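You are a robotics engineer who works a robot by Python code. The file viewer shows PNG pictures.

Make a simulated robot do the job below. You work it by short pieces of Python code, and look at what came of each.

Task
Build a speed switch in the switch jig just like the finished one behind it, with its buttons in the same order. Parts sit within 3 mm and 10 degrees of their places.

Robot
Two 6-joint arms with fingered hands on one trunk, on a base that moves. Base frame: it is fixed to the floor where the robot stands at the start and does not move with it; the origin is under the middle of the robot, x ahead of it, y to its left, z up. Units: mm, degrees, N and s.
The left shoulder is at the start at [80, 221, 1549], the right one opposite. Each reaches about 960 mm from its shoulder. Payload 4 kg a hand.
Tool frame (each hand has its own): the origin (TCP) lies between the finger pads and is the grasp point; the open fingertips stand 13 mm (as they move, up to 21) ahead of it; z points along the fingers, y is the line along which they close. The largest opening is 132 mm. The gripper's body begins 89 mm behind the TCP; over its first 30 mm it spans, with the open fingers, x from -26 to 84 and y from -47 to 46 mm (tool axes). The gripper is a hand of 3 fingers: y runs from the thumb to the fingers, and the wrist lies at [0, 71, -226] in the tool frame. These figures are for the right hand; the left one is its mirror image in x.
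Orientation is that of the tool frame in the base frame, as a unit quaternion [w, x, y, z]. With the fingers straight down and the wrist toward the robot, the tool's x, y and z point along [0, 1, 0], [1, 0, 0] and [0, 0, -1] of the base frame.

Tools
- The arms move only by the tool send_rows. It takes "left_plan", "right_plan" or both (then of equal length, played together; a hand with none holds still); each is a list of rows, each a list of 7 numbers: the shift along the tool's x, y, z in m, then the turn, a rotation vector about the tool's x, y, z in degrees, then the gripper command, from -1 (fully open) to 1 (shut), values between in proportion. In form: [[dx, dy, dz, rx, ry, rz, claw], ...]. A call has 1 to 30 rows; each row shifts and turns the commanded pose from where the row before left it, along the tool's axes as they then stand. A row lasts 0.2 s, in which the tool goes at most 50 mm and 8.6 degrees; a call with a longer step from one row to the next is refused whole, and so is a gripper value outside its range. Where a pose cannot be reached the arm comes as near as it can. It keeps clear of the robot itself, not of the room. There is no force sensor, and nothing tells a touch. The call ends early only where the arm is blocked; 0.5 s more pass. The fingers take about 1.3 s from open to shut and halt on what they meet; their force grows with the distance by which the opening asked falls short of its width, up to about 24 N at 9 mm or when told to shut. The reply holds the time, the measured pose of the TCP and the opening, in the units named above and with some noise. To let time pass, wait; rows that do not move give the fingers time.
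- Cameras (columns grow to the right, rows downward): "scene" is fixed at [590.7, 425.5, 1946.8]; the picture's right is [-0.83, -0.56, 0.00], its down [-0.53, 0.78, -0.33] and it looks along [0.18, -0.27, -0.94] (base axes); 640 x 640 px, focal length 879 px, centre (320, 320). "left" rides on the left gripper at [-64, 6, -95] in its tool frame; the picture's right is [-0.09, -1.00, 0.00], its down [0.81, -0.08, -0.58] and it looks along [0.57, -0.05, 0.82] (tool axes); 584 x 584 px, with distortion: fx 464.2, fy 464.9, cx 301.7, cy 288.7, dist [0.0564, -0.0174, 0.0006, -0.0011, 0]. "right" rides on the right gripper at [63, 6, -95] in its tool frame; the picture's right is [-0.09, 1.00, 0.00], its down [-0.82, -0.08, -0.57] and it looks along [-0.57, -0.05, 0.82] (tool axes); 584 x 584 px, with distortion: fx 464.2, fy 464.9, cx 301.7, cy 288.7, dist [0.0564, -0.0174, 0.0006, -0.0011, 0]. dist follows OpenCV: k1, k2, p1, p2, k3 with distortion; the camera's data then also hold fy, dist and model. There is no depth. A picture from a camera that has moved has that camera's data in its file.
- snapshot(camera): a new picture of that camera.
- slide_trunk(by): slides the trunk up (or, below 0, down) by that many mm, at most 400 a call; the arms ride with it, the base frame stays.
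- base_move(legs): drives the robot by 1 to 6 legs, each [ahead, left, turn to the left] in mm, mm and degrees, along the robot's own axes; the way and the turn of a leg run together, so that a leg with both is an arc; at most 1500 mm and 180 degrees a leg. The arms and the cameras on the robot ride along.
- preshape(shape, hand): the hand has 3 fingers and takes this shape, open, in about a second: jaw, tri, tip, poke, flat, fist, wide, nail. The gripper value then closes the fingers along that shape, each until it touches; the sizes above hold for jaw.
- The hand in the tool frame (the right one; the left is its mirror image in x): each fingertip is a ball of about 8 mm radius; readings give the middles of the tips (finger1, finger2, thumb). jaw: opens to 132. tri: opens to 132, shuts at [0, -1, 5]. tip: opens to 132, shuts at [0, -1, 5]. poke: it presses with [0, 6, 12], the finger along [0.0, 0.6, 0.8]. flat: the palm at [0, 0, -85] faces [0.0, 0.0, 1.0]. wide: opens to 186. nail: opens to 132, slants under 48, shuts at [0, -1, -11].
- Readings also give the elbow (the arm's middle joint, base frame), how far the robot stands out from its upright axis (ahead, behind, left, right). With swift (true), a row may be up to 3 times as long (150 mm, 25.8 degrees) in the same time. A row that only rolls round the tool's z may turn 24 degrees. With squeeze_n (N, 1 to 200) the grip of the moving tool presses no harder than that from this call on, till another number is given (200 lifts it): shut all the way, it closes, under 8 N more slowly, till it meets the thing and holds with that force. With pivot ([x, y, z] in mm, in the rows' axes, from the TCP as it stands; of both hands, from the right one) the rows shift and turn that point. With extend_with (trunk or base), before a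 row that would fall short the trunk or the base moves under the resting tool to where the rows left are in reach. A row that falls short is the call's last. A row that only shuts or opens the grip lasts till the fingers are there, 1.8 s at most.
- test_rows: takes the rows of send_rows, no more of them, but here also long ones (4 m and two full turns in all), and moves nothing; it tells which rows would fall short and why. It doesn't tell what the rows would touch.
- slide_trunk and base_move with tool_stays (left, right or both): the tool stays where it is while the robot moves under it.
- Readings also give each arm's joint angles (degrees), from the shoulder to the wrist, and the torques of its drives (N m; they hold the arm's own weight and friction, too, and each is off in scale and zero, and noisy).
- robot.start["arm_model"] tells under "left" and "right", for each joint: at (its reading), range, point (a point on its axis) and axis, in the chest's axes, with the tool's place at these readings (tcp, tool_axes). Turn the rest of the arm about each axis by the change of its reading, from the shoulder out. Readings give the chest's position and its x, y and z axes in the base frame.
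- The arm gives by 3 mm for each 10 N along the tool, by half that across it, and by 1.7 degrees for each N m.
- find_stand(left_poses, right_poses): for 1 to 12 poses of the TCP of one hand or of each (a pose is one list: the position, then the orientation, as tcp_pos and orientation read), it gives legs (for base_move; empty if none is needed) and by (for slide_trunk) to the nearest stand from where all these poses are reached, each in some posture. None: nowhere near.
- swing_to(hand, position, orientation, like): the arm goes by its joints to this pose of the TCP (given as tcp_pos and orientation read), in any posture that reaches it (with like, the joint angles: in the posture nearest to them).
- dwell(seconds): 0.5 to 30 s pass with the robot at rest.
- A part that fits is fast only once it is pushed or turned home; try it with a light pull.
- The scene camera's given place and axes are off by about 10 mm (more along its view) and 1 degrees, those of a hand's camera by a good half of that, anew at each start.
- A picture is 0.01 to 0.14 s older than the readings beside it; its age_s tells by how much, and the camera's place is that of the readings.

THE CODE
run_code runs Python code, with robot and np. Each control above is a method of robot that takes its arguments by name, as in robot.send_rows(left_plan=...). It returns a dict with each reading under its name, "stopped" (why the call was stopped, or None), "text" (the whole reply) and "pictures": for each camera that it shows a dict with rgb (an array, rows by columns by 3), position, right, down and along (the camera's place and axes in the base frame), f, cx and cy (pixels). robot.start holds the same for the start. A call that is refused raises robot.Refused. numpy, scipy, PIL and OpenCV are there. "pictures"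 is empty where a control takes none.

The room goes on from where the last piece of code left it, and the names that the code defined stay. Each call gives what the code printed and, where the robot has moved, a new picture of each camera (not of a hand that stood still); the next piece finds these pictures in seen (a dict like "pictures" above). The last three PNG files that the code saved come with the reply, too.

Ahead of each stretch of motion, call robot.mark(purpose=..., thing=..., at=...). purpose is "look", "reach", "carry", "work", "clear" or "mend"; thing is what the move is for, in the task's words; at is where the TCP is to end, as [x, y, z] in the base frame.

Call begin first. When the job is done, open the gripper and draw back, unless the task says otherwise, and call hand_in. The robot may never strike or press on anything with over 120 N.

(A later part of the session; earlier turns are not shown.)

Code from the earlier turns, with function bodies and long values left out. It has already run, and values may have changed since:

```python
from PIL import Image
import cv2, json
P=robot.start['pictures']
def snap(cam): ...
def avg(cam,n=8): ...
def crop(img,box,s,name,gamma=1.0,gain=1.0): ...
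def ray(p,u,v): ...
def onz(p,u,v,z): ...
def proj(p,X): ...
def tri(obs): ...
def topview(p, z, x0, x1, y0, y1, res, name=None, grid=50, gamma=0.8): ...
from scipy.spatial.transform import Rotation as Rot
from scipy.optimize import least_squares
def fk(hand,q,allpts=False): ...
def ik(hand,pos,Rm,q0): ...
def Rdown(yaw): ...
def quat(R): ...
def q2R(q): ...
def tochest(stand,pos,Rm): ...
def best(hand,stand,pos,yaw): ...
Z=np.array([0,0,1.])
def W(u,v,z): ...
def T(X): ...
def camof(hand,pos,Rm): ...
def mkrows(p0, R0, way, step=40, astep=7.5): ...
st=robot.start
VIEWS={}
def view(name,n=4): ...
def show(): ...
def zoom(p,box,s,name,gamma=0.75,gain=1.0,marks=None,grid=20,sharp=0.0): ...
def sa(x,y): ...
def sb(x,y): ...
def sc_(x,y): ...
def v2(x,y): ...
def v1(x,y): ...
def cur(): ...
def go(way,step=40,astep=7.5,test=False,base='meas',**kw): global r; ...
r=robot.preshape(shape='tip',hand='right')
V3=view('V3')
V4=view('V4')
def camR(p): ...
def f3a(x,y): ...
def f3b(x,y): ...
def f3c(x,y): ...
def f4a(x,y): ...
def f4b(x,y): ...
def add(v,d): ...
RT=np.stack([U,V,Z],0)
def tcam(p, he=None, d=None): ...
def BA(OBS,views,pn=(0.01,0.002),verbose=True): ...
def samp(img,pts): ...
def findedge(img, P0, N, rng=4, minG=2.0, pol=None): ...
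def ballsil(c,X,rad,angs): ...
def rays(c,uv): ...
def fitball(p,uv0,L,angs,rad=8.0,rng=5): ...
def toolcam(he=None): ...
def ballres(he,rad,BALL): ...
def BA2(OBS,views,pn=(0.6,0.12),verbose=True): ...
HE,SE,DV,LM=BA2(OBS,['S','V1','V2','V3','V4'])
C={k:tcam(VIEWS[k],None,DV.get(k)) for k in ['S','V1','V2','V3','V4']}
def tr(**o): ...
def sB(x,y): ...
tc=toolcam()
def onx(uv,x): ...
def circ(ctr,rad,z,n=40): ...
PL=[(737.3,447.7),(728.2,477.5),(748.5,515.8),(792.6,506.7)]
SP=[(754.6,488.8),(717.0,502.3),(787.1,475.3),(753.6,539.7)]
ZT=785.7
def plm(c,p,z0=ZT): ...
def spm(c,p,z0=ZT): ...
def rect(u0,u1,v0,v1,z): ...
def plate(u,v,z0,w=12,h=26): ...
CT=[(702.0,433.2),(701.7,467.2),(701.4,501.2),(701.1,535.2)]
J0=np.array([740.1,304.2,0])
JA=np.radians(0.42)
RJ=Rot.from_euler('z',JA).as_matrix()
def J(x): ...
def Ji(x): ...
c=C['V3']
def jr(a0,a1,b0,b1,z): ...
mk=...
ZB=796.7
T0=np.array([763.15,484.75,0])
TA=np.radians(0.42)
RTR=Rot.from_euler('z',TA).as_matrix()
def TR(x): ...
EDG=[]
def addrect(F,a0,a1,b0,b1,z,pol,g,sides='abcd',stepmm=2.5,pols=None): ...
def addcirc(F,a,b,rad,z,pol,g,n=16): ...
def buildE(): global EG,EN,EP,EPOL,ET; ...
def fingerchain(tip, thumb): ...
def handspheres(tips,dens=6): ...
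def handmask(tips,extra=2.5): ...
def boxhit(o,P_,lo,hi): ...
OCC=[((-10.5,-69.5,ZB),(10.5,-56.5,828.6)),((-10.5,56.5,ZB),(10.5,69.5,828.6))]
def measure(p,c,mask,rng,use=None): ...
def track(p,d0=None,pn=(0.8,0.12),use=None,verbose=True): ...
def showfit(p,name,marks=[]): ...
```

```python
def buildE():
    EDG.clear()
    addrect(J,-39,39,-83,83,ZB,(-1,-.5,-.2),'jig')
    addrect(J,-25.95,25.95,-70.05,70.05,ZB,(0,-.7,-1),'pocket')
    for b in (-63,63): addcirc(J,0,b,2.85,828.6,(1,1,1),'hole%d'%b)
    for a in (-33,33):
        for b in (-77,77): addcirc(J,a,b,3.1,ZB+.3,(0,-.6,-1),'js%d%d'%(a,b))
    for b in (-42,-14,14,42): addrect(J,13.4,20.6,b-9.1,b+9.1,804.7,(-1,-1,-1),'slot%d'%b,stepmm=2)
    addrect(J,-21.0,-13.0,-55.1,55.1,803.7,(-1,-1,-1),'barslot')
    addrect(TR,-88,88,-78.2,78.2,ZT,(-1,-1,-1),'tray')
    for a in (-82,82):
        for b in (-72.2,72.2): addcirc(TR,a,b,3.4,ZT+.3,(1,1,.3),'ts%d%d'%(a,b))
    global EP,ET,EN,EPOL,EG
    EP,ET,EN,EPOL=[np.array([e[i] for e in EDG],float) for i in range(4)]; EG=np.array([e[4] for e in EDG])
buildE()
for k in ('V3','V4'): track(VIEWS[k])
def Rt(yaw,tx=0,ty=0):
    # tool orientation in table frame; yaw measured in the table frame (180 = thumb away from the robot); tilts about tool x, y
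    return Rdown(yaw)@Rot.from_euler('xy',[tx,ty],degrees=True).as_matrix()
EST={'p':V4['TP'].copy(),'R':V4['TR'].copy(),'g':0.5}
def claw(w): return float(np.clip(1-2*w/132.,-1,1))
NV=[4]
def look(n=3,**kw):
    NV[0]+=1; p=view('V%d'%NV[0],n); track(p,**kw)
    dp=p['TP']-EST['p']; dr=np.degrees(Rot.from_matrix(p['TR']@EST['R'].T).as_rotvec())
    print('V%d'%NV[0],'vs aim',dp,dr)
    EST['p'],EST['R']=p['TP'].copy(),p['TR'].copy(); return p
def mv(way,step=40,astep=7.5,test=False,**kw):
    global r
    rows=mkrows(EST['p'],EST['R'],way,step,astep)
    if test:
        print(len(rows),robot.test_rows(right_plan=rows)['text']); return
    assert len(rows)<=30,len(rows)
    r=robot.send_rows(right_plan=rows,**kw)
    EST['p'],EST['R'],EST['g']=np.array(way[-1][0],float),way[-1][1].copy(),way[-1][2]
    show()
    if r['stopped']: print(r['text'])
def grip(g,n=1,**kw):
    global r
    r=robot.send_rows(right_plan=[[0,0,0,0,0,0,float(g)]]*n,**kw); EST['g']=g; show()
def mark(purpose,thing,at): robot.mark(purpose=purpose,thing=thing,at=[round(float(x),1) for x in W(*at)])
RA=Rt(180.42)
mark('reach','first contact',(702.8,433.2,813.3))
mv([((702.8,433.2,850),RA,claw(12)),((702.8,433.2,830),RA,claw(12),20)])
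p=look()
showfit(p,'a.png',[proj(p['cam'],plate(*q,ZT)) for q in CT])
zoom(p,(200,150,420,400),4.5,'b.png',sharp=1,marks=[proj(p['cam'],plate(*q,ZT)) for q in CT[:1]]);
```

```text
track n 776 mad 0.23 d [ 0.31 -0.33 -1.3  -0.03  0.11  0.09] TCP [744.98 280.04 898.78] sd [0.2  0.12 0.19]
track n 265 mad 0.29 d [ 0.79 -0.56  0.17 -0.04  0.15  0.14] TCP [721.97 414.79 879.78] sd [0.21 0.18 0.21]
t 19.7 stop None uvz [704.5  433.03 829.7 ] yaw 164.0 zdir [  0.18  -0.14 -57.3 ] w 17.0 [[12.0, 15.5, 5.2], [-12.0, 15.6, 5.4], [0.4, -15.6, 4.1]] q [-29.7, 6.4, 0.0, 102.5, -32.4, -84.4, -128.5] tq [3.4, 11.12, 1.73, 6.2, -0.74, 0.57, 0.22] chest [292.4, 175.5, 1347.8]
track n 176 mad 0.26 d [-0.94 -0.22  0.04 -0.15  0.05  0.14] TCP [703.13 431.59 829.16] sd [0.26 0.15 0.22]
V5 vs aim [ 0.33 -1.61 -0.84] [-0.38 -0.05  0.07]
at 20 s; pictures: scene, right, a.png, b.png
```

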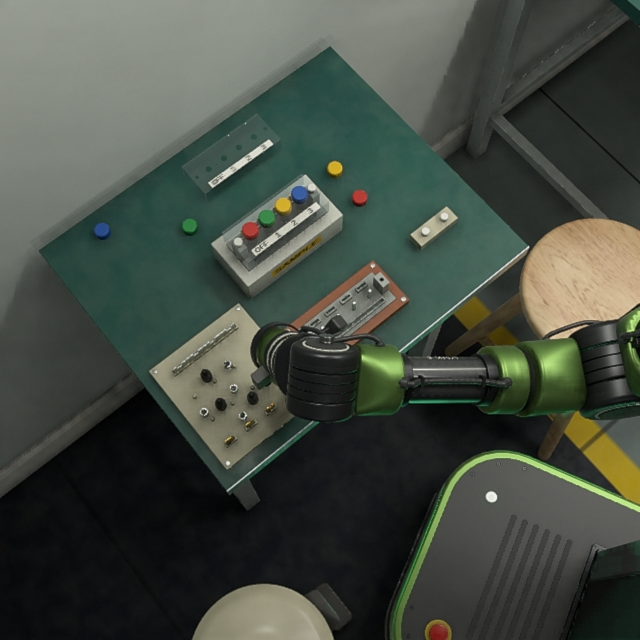

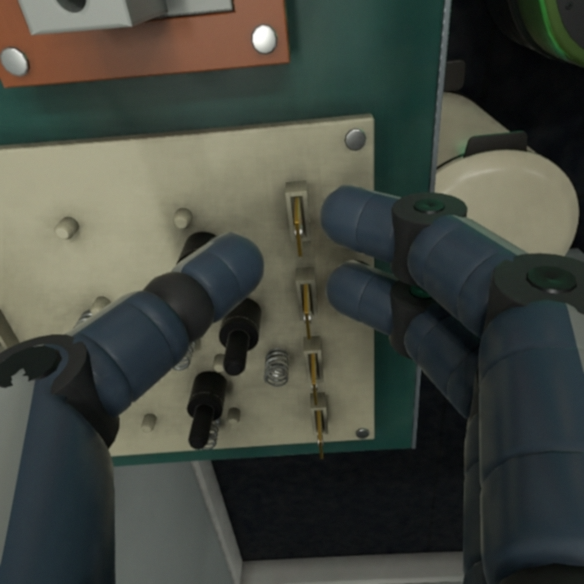

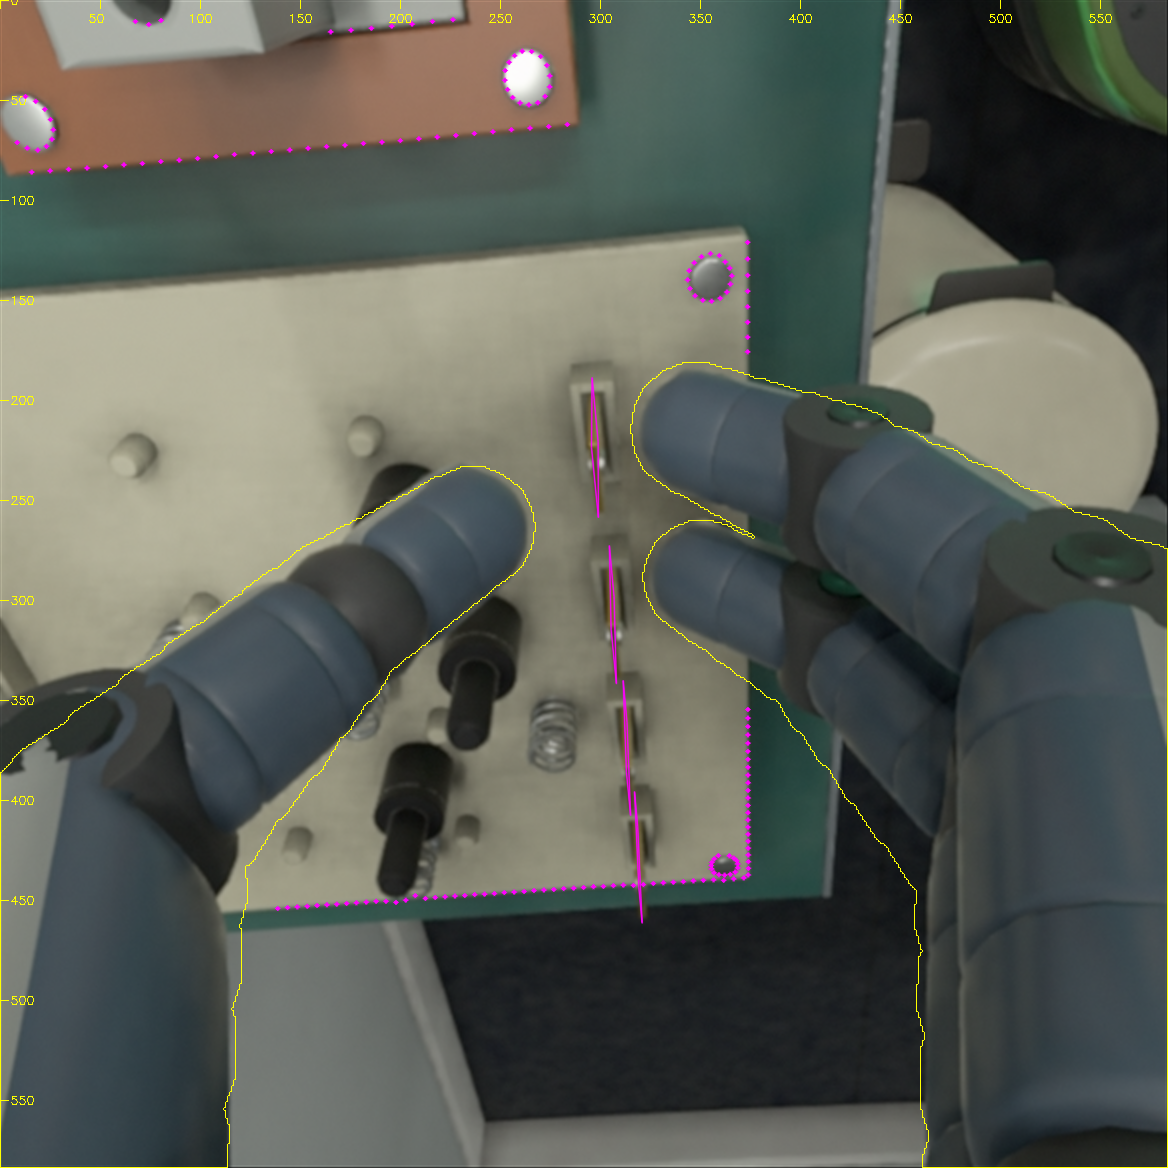

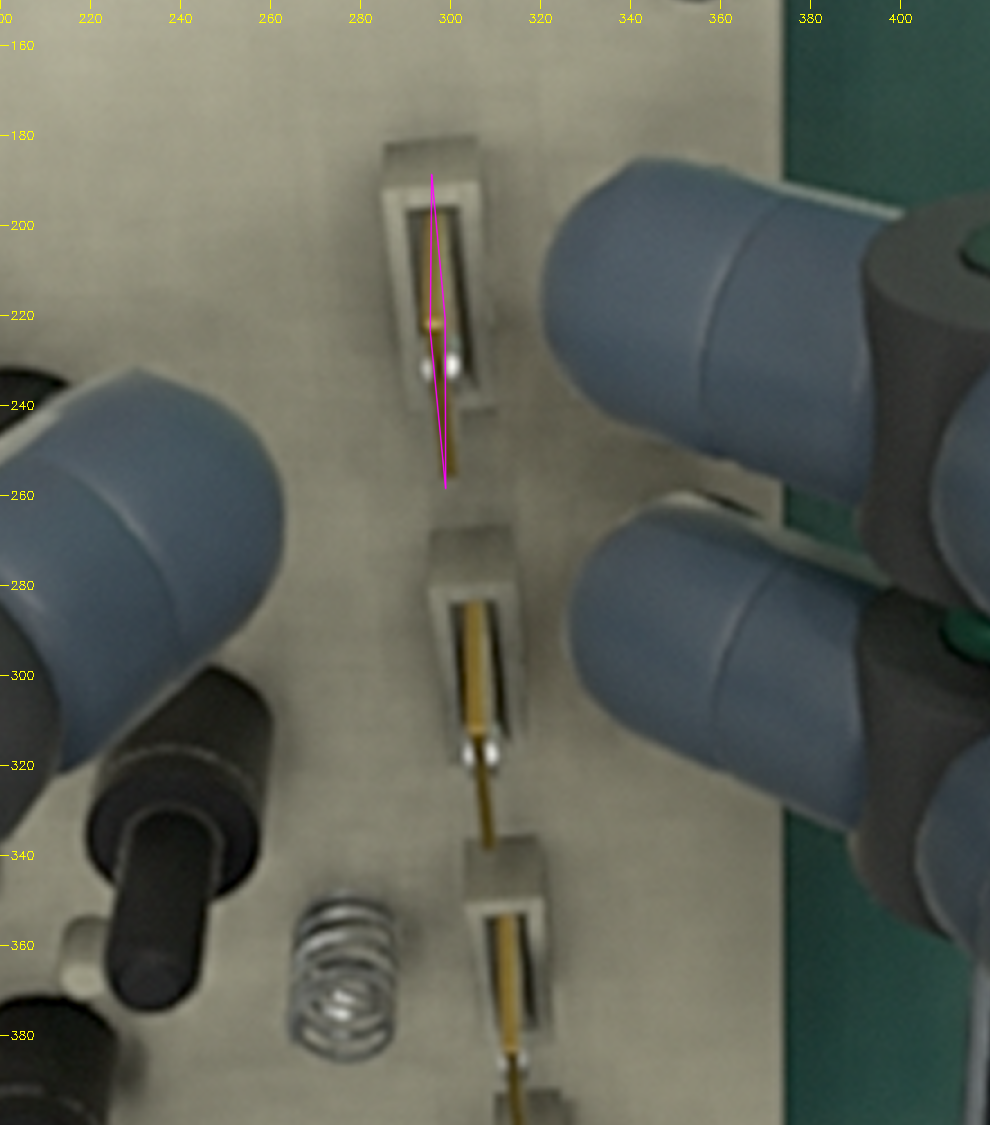

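```python
mv([((703.2,433.2,813.0),RA,claw(12),8)])
grip(1,squeeze_n=7)
p=look()
zoom(p,(200,150,420,400),4.5,'b.png',sharp=1,marks=[proj(p['cam'],plate(*q,ZT)) for q in CT[:1]])
showfit(p,'a.png')
```

```text
t 20.7 stop None uvz [703.65 434.13 814.5 ] yaw 164.0 zdir [  0.18  -0.14 -57.3 ] w 12.8 [[11.9, 13.6, 4.6], [-11.6, 13.7, 5.3], [0.3, -15.7, 3.8]] q [-29.9, 6.2, 0.0, 100.4, -32.6, -82.5, -127.0] tq [2.74, 11.83, 1.7, 5.58, -0.68, 0.63, 0.05] chest [292.3, 175.8, 1347.8]
t 21.9 stop None uvz [703.65 434.13 814.4 ] yaw 163.9 zdir [  0.18  -0.14 -57.3 ] w 0.0 [[12.6, 4.2, 5.6], [-11.6, 3.8, 5.0], [-0.1, -6.5, 2.8]] q [-29.9, 6.2, 0.0, 100.4, -32.6, -82.5, -127.0] tq [3.55, 11.55, 1.67, 5.47, -0.79, 0.67, 0.27] chest [292.4, 175.8, 1347.8]
track n 141 mad 0.24 d [-1.08  0.73  0.24 -0.07  0.01  0.1 ] TCP [702.38 433.79 814.68] sd [0.23 0.17 0.33]
V6 vs aim [-0.82  0.59  1.68] [-0.27 -0.05  0.08]
at 22 s; pictures: scene, right, b.png, a.png
```

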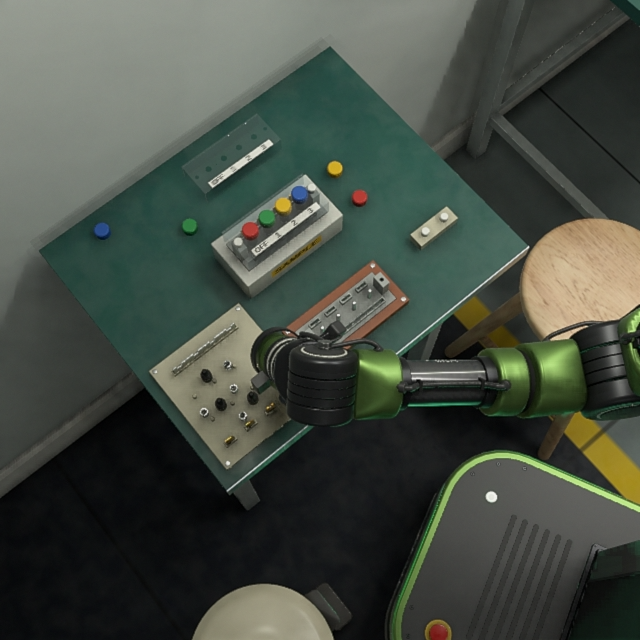

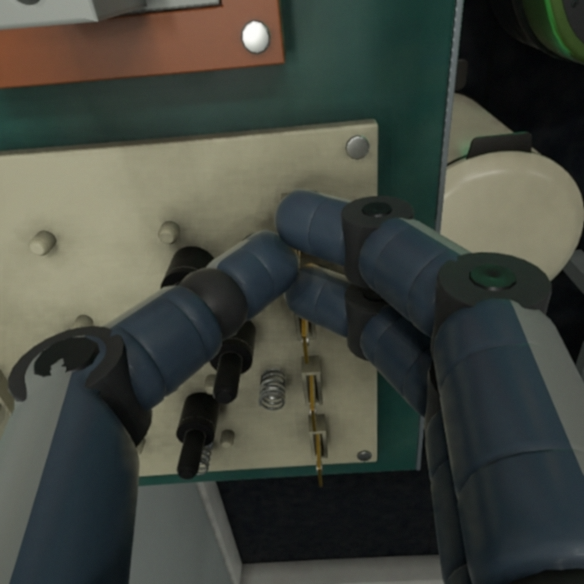

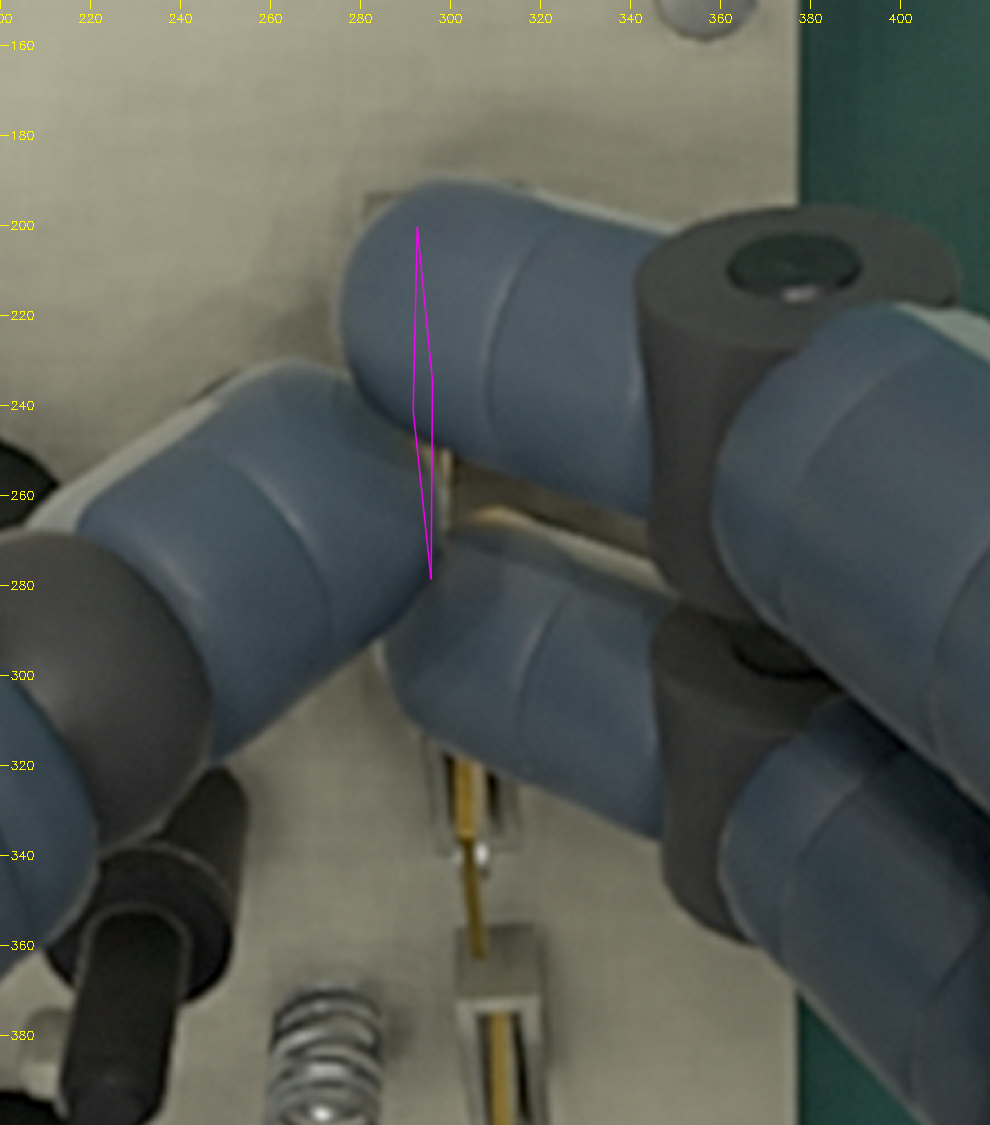

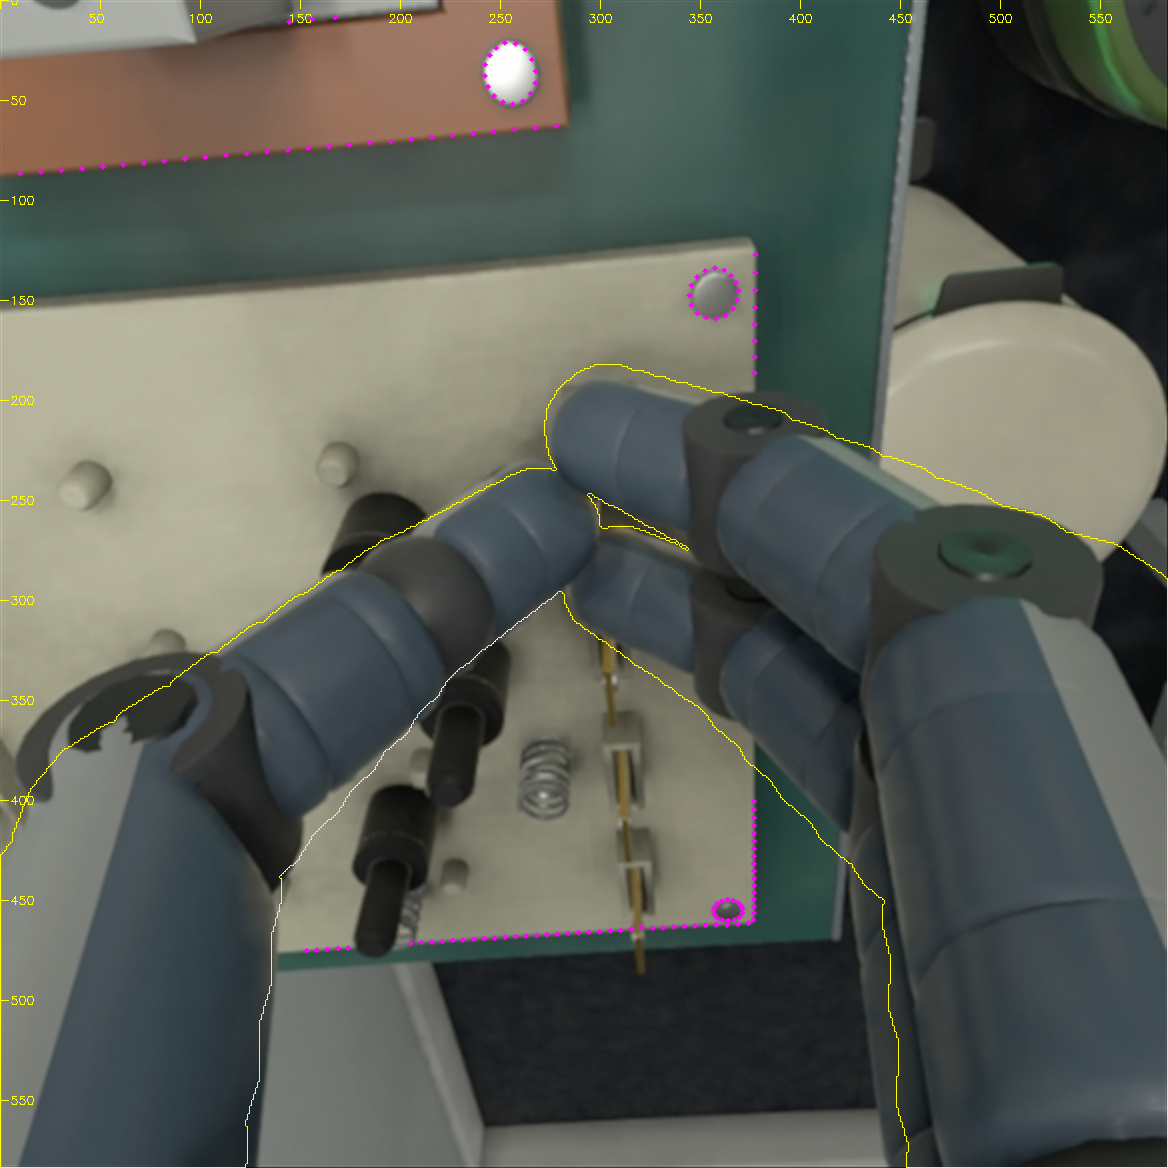

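```python
pl=P['left']; RL0=q2R(st['left_orientation']); NRL=RL0.T@camR(pl); NTL=RL0.T@(pl['position']-np.array(st['left_tcp_pos']))
def chest(): return np.array(r['chest position']),np.array(r['chest axes']).T
def ikT(hand,pT,RT_,q0,dz=0):
    cp,cR=chest(); cp=cp+[0,0,dz]
    return ik(hand,cR.T@(RT.T@np.array(pT,float)-cp),cR.T@RT.T@RT_,q0)
def fkT(hand,q,dz=0):
    cp,cR=chest(); t,A,pts=fk(hand,q,True); cp=cp+[0,0,dz]
    return RT@(cR@t+cp),RT@cR@A,(pts@cR.T+cp)@RT.T
def leftpose(cam,tgt,roll):
    a=np.array(tgt,float)-cam; a/=np.linalg.norm(a); rg=np.cross(a,Z); rg/=np.linalg.norm(rg); dn=np.cross(a,rg)
    Rc=np.stack([rg,dn,a],1)@Rot.from_euler('z',roll,degrees=True).as_matrix()
    Rl=Rc@NRL.T; return cam-Rl@NTL,Rl
ql=r['left_joint angles']; print(ql,T(r['left_tcp_pos']))
cam=np.array([728,745,905.])
for roll in range(0,360,20):
    pT,Rl=leftpose(cam,(735,400,830),roll)
    q,e=ikT('left',pT,Rl,ql); q2,e2=ikT('left',pT,Rl,q,170)
    tips=pT+np.array([[12,74,5],[0,-75,4]])@Rl.T
    print(roll,pT.round(),'e %.0f'%e,q.round(),'up170: e %.0f'%e2,'tips',tips.round().tolist(),'wrist',fkT('left',q)[2][5].round())
```

```text
[35.8, 3.3, 0.0, 108.0, 48.5, -111.9, 77.4] [483.37 798.67 850.5 ]
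0 [730. 632. 884.] e 215 [   6.   50.    0.    2.   47. -115.  -72.] up170: e 247 tips [[805.0, 627.0, 882.0], [655.0, 625.0, 879.0]] wrist [673. 783. 898.]
20 [729. 633. 884.] e 187 [   6.   54.    0.    2.   30. -115.  -97.] up170: e 237 tips [[800.0, 622.0, 906.0], [660.0, 630.0, 854.0]] wrist [703. 791. 939.]
40 [728. 633. 883.] e 149 [   4.   58.    0.    2.   20. -115. -115.] up170: e 220 tips [[786.0, 617.0, 928.0], [673.0, 635.0, 832.0]] wrist [734. 789. 979.]
60 [727. 633. 882.] e 315 [   2.   59.    0.    8.   -0. -115.  172.] up170: e 346 tips [[766.0, 613.0, 943.0], [693.0, 639.0, 816.0]] wrist [ 764.  786. 1017.]
80 [727. 633. 881.] e 244 [  5.  62.   0.   2.  17. -97. 172.] up170: e 261 tips [[741.0, 611.0, 951.0], [717.0, 642.0, 807.0]] wrist [ 749.  810. 1021.]
100 [727. 633. 880.] e 162 [  5.  62.   0.   2.  26. -87. 172.] up170: e 175 tips [[715.0, 610.0, 950.0], [743.0, 642.0, 807.0]] wrist [ 750.  813. 1025.]
120 [727. 634. 879.] e 76 [  4.  63.   0.   2.  31. -80. 172.] up170: e 95 tips [[691.0, 612.0, 941.0], [768.0, 641.0, 816.0]] wrist [ 759.  807. 1034.]
140 [728. 634. 878.] e 19 [  3.  64.   0.   2.  35. -74. 170.] up170: e 47 tips [[672.0, 615.0, 924.0], [788.0, 638.0, 832.0]] wrist [ 770.  798. 1045.]
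160 [729. 634. 877.] e 0 [  5.  34.   0.  61.  43. -86. 172.] up170: e 21 tips [[660.0, 620.0, 902.0], [801.0, 633.0, 854.0]] wrist [ 702.  787. 1055.]
180 [731. 634. 877.] e 0 [  8.  27.   0.  70.  56. -81. 157.] up170: e 7 tips [[656.0, 625.0, 877.0], [805.0, 628.0, 879.0]] wrist [ 656.  790. 1039.]
200 [732. 634. 877.] e 0 [ 11.  23.   0.  72.  72. -78. 137.] up170: e 8 tips [[661.0, 631.0, 852.0], [801.0, 622.0, 904.0]] wrist [ 619.  796. 1008.]
220 [733. 634. 878.] e 0 [ 13.  21.   0.  68.  88. -80. 115.] up170: e 24 tips [[675.0, 636.0, 831.0], [788.0, 617.0, 926.0]] wrist [595. 804. 967.]
240 [734. 634. 879.] e 0 [ 15.  23.   0.  57. 103. -89.  91.] up170: e 51 tips [[695.0, 639.0, 815.0], [768.0, 613.0, 943.0]] wrist [586. 814. 920.]
260 [734. 633. 880.] e 0 [  15.   31.    0.   35.  110. -105.   66.] up170: e 86 tips [[720.0, 642.0, 807.0], [744.0, 611.0, 951.0]] wrist [595. 825. 873.]
280 [734. 633. 882.] e 35 [  14.   32.    0.   30.  112. -115.   49.] up170: e 124 tips [[745.0, 642.0, 808.0], [718.0, 610.0, 951.0]] wrist [599. 813. 859.]
300 [733. 633. 883.] e 97 [  11.   26.    0.   42.  116. -115.   41.] up170: e 167 tips [[770.0, 640.0, 817.0], [693.0, 612.0, 943.0]] wrist [602. 786. 867.]
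320 [732. 633. 884.] e 161 [   8.   23.    0.   49.  115. -115.   28.] up170: e 213 tips [[789.0, 637.0, 834.0], [673.0, 615.0, 926.0]] wrist [610. 759. 877.]
340 [731. 633. 884.] e 222 [   5.   22.    0.   51.  108. -115.    7.] up170: e 241 tips [[801.0, 633.0, 857.0], [660.0, 619.0, 904.0]] wrist [626. 734. 882.]
at 22 s; pictures: none, as the robot has not moved
```

```python
pT,Rl=leftpose(cam,(735,400,830),180)
rowsL=mkrows(T(r['left_tcp_pos']),RT@q2R(r['left_orientation']),[(pT,Rl,-1)])
tt=robot.test_rows(left_plan=rowsL)['text']; print(len(rowsL),tt)
if 'fall short' not in tt:
    mark('look','contact in the fingers, seen edge-on',pT)
    r=robot.send_rows(left_plan=rowsL); show(); print(T(r['left_tcp_pos']),r['left_joint angles'])
    Lp=avg('left',4); zoom(Lp,(200,200,400,400),5,'a.png')
```

```text
10 every row is in reach
left fingertips at the last pose, as now bent (base frame): [[813.0, 431.0, 860.0], [806.0, 414.0, 876.0], [950.0, 375.0, 879.0]]
t 24.6 stop None uvz [703.52 433.89 814.6 ] yaw 163.9 zdir [  0.18  -0.14 -57.3 ] w 0.0 [[12.6, 4.2, 5.6], [-12.3, 3.3, 4.2], [-0.4, -5.8, 3.3]] q [-30.0, 6.1, 0.0, 100.6, -32.6, -82.6, -127.0] tq [3.14, 11.09, 1.21, 5.46, -0.71, 0.67, 0.28] chest [293.0, 175.6, 1347.8]
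[730.36 633.48 877.5 ] [7.7, 26.1, 0.0, 72.1, 55.8, -80.7, 157.7]
at 25 s; pictures: scene, left, a.png
```

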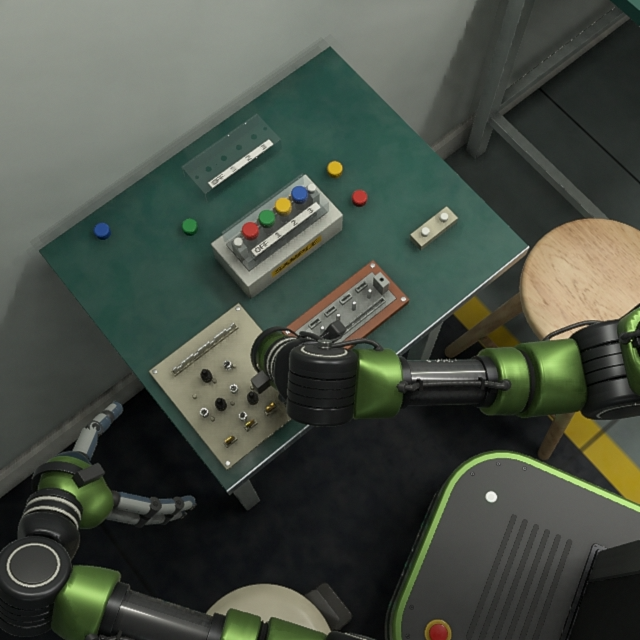

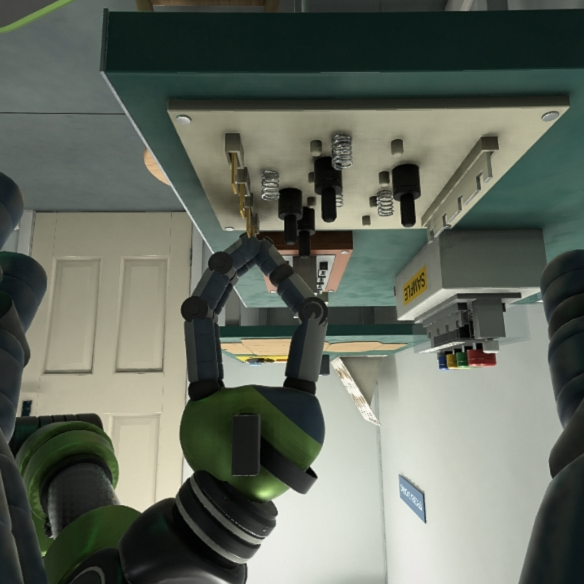

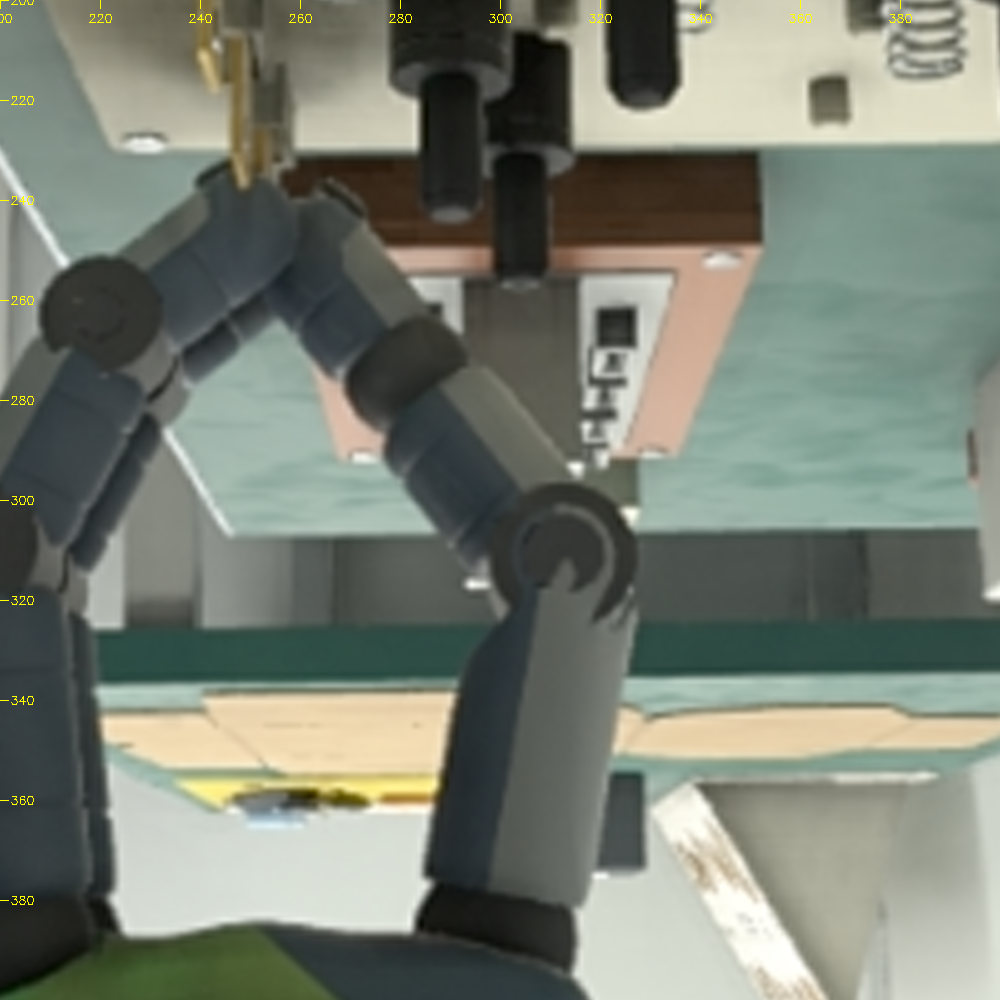

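```python
G1=dict(p=EST['p'].copy(),R=EST['R'].copy())
mark('carry','first contact to its slot in the switch base',J((17,14,825)))
e=EST['p'].copy()
mv([(e+[0,0,10],EST['R'],1,5),(e+[0,0,32],EST['R'],1,12)])
p=look()
Lp=avg('left',6)
def zoomL(p,box,s,name,marks=None,**kw):
    q=dict(p); q['rgb']=p['rgb'][::-1,::-1].copy()
    if marks is not None: marks=[583-np.asarray(m) for m in marks]
    return zoom(q,box,s,name,marks=marks,**kw)
zoomL(Lp,(280,240,400,400),7,'a.png',grid=10)
zoomL(Lp,(60,200,200,360),7,'b.png',grid=10,gamma=0.6)
zoomL(Lp,(0,300,440,520),3,'c.png');
```

```text
t 25.8 stop None uvz [705.99 432.22 847.  ] yaw 164.0 zdir [  0.39   0.14 -57.3 ] w 0.0 [[12.6, 4.2, 5.6], [-12.3, 3.3, 4.2], [0.2, -5.1, 3.2]] q [-29.7, 6.9, 0.0, 105.1, -32.3, -86.6, -129.9] tq [2.86, 11.74, 1.27, 5.5, -0.76, 0.43, 0.14] chest [293.7, 175.8, 1349.0]
track n 163 mad 0.27 d [-1.5  -0.25 -0.86 -0.23  0.15  0.09] TCP [704.23 432.12 846.8 ] sd [0.23 0.16 0.18]
V7 vs aim [ 1.85 -1.67  0.12] [ 0.2  -0.18 -0.04]
at 26 s; pictures: scene, right, a.png, b.png, c.png
```

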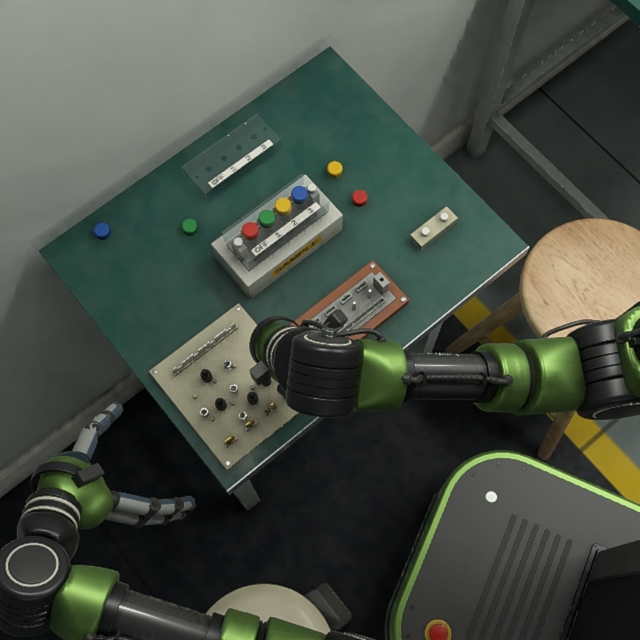

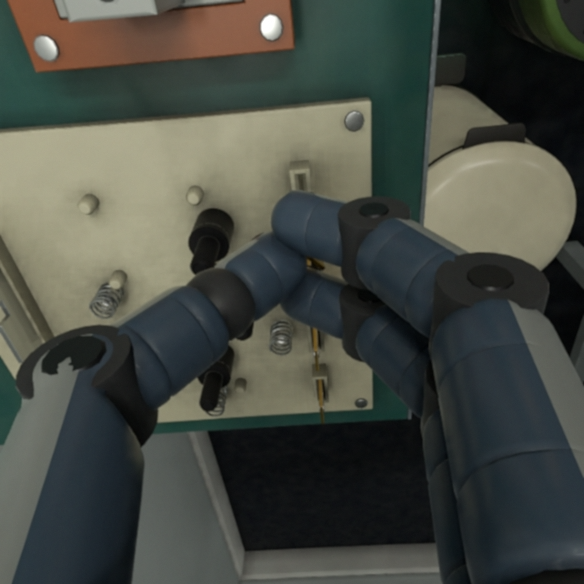

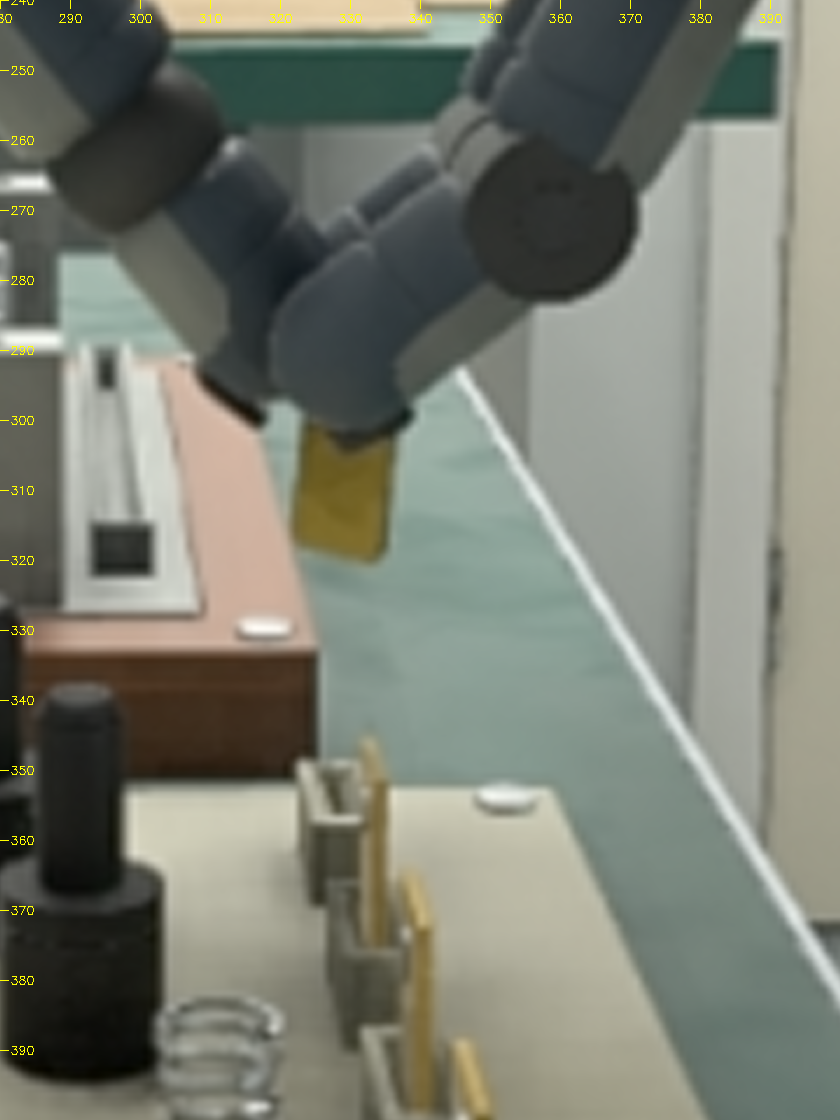

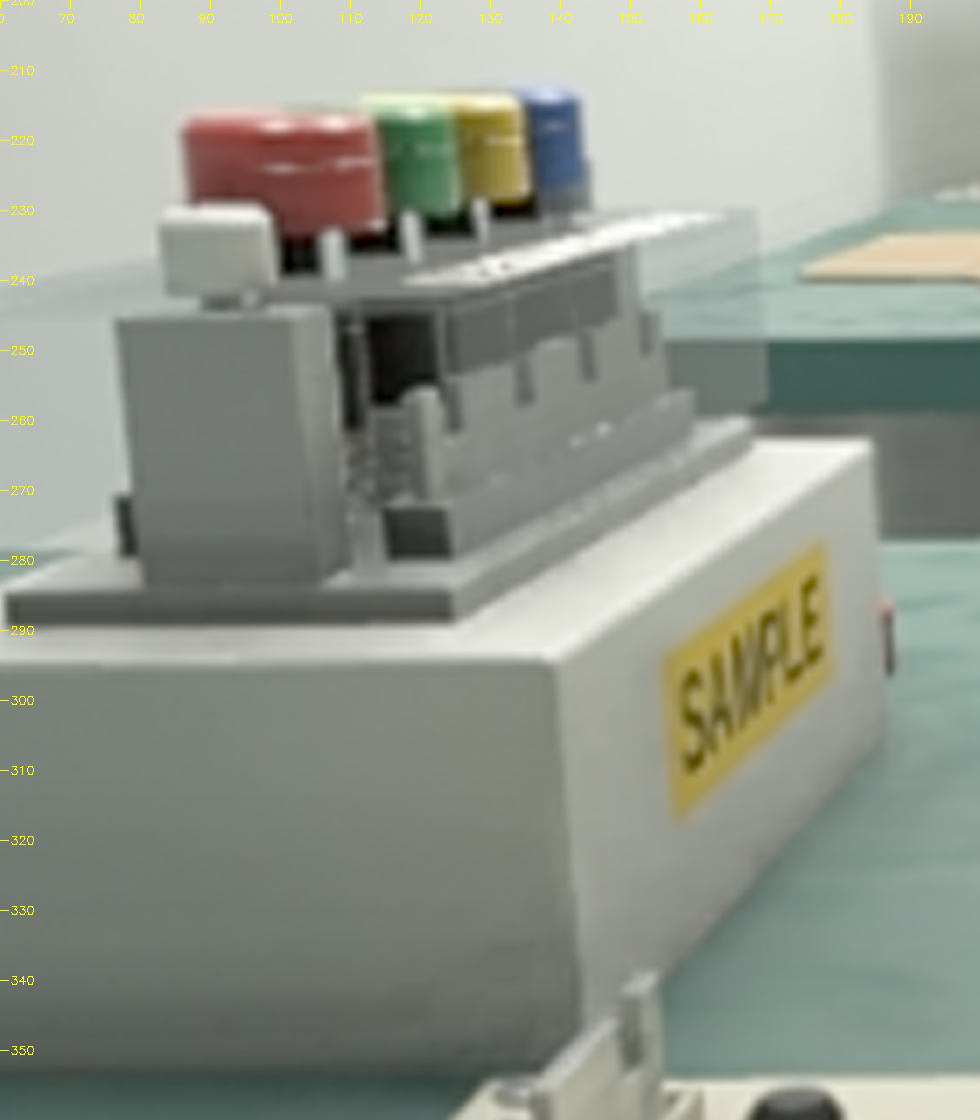

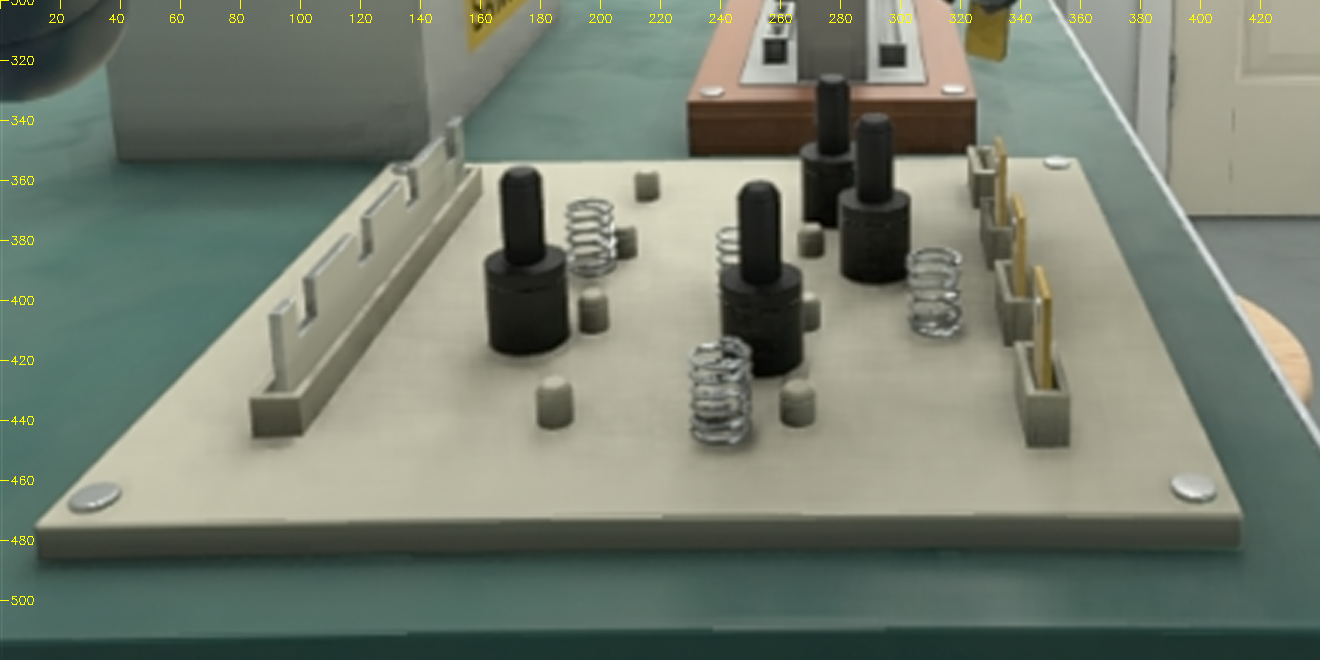

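```python
def fl(x,y,x0,y0,s): return (583-(x0+x/s),583-(y0+y/s))
HL={'t':np.zeros(3),'r':np.zeros(3)}
pts3=[TR((82,72.2,ZT+.5)),TR((-82,72.2,ZT+.5)),TR((-82,-72.2,ZT+.5)),J((33,77,ZB+.5)),J((-33,77,ZB+.5)),TR((88,78.2,ZT)),TR((-88,78.2,ZT)),TR((-88,-78.2,ZT)),J((39,83,ZB)),J((-39,83,ZB))]
pts2=[fl(*q,0,300,3) for q in [(95,496),(1194,487),(1057,162),(712,92),(953,90),(35,525),(1241,514),(1076,158),(688,101),(976,98)]]
s=least_squares(lambda x:np.r_[((proj(tcam(Lp,{'t':x[:3],'r':x[3:]}),pts3)-pts2)/0.3).ravel(),x[:3]/8,x[3:]/0.8],np.zeros(6)); HL={'t':s.x[:3],'r':s.x[3:]}; print(HL,s.fun[:-6]*0.3)
def trackL(p,extra_mask=None,verbose=True):
    d=np.zeros(6); mask=np.zeros((584,584),np.uint8); mask[:,:50]=1; mask[:,540:]=1
    c0=tcam(p,HL); S_,Rr=handspheres(r['right_fingertips'])
    for X,rr in zip(S_@EST['R'].T+EST['p'],Rr): cv2.fillConvexPoly(mask,ballsil(c0,X,rr+3,np.arange(0,360,30)).round().astype(np.int32),1)
    use=np.array([g.startswith(('tray','ts','jig','js')) for g in EG])
    for rng in (4,2.5,1.8):
        idx,E,n=measure(p,tcam(p,HL,d),mask,rng,use)
        cnt={g:(EG[idx]==g).sum() for g in set(EG[idx])}; w=np.array([min(1,np.sqrt(8/cnt[g])) for g in EG[idx]])
        def f(d):
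            e=((proj(tcam(p,HL,d),EP[idx])-E)*n).sum(1); s=0.4
            return np.r_[w*np.sign(e)*np.sqrt(np.log1p((e/s)**2)),d[:3]/1.5,d[3:]/0.3]
        d=least_squares(f,d+1e-4).x
    p['cam']=tcam(p,HL,d); e=((proj(p['cam'],EP[idx])-E)*n).sum(1); p['fit']=(idx,E,e)
    if verbose: print('L track',len(idx),'mad %.2f'%np.median(np.abs(e)),d)
    return p
trackL(Lp); cl=Lp['cam']
def toolW(x): return np.asarray(x,float)@EST['R'].T+EST['p']
tips=np.array(r['right_fingertips'])
mk=[ballsil(cl,toolW(t),8,np.arange(0,361,15)) for t in tips]
zoomL(Lp,(300,270,360,335),14,'a.png',grid=10,marks=mk)
zoomL(Lp,(300,270,360,335),14,'b.png',grid=10,gamma=0.6)
zoom(p,(270,220,350,300),12,'c.png',grid=10,sharp=1,gamma=0.6);
```

```text
{'t': array([-2.44, -0.75, -3.72]), 'r': array([-0.76,  0.28,  0.9 ])} [-0.78 -0.32  0.9   0.06 -0.36 -0.97  0.4   0.13  0.23  0.29  0.51  0.17 -0.59  0.17 -0.81 -0.27  0.59  0.37 -0.03  0.35]
L track 461 mad 0.30 [ 0.68 -0.82  0.89  0.22  0.17 -0.08]
at 26 s; pictures: a.png, b.png, c.png
```

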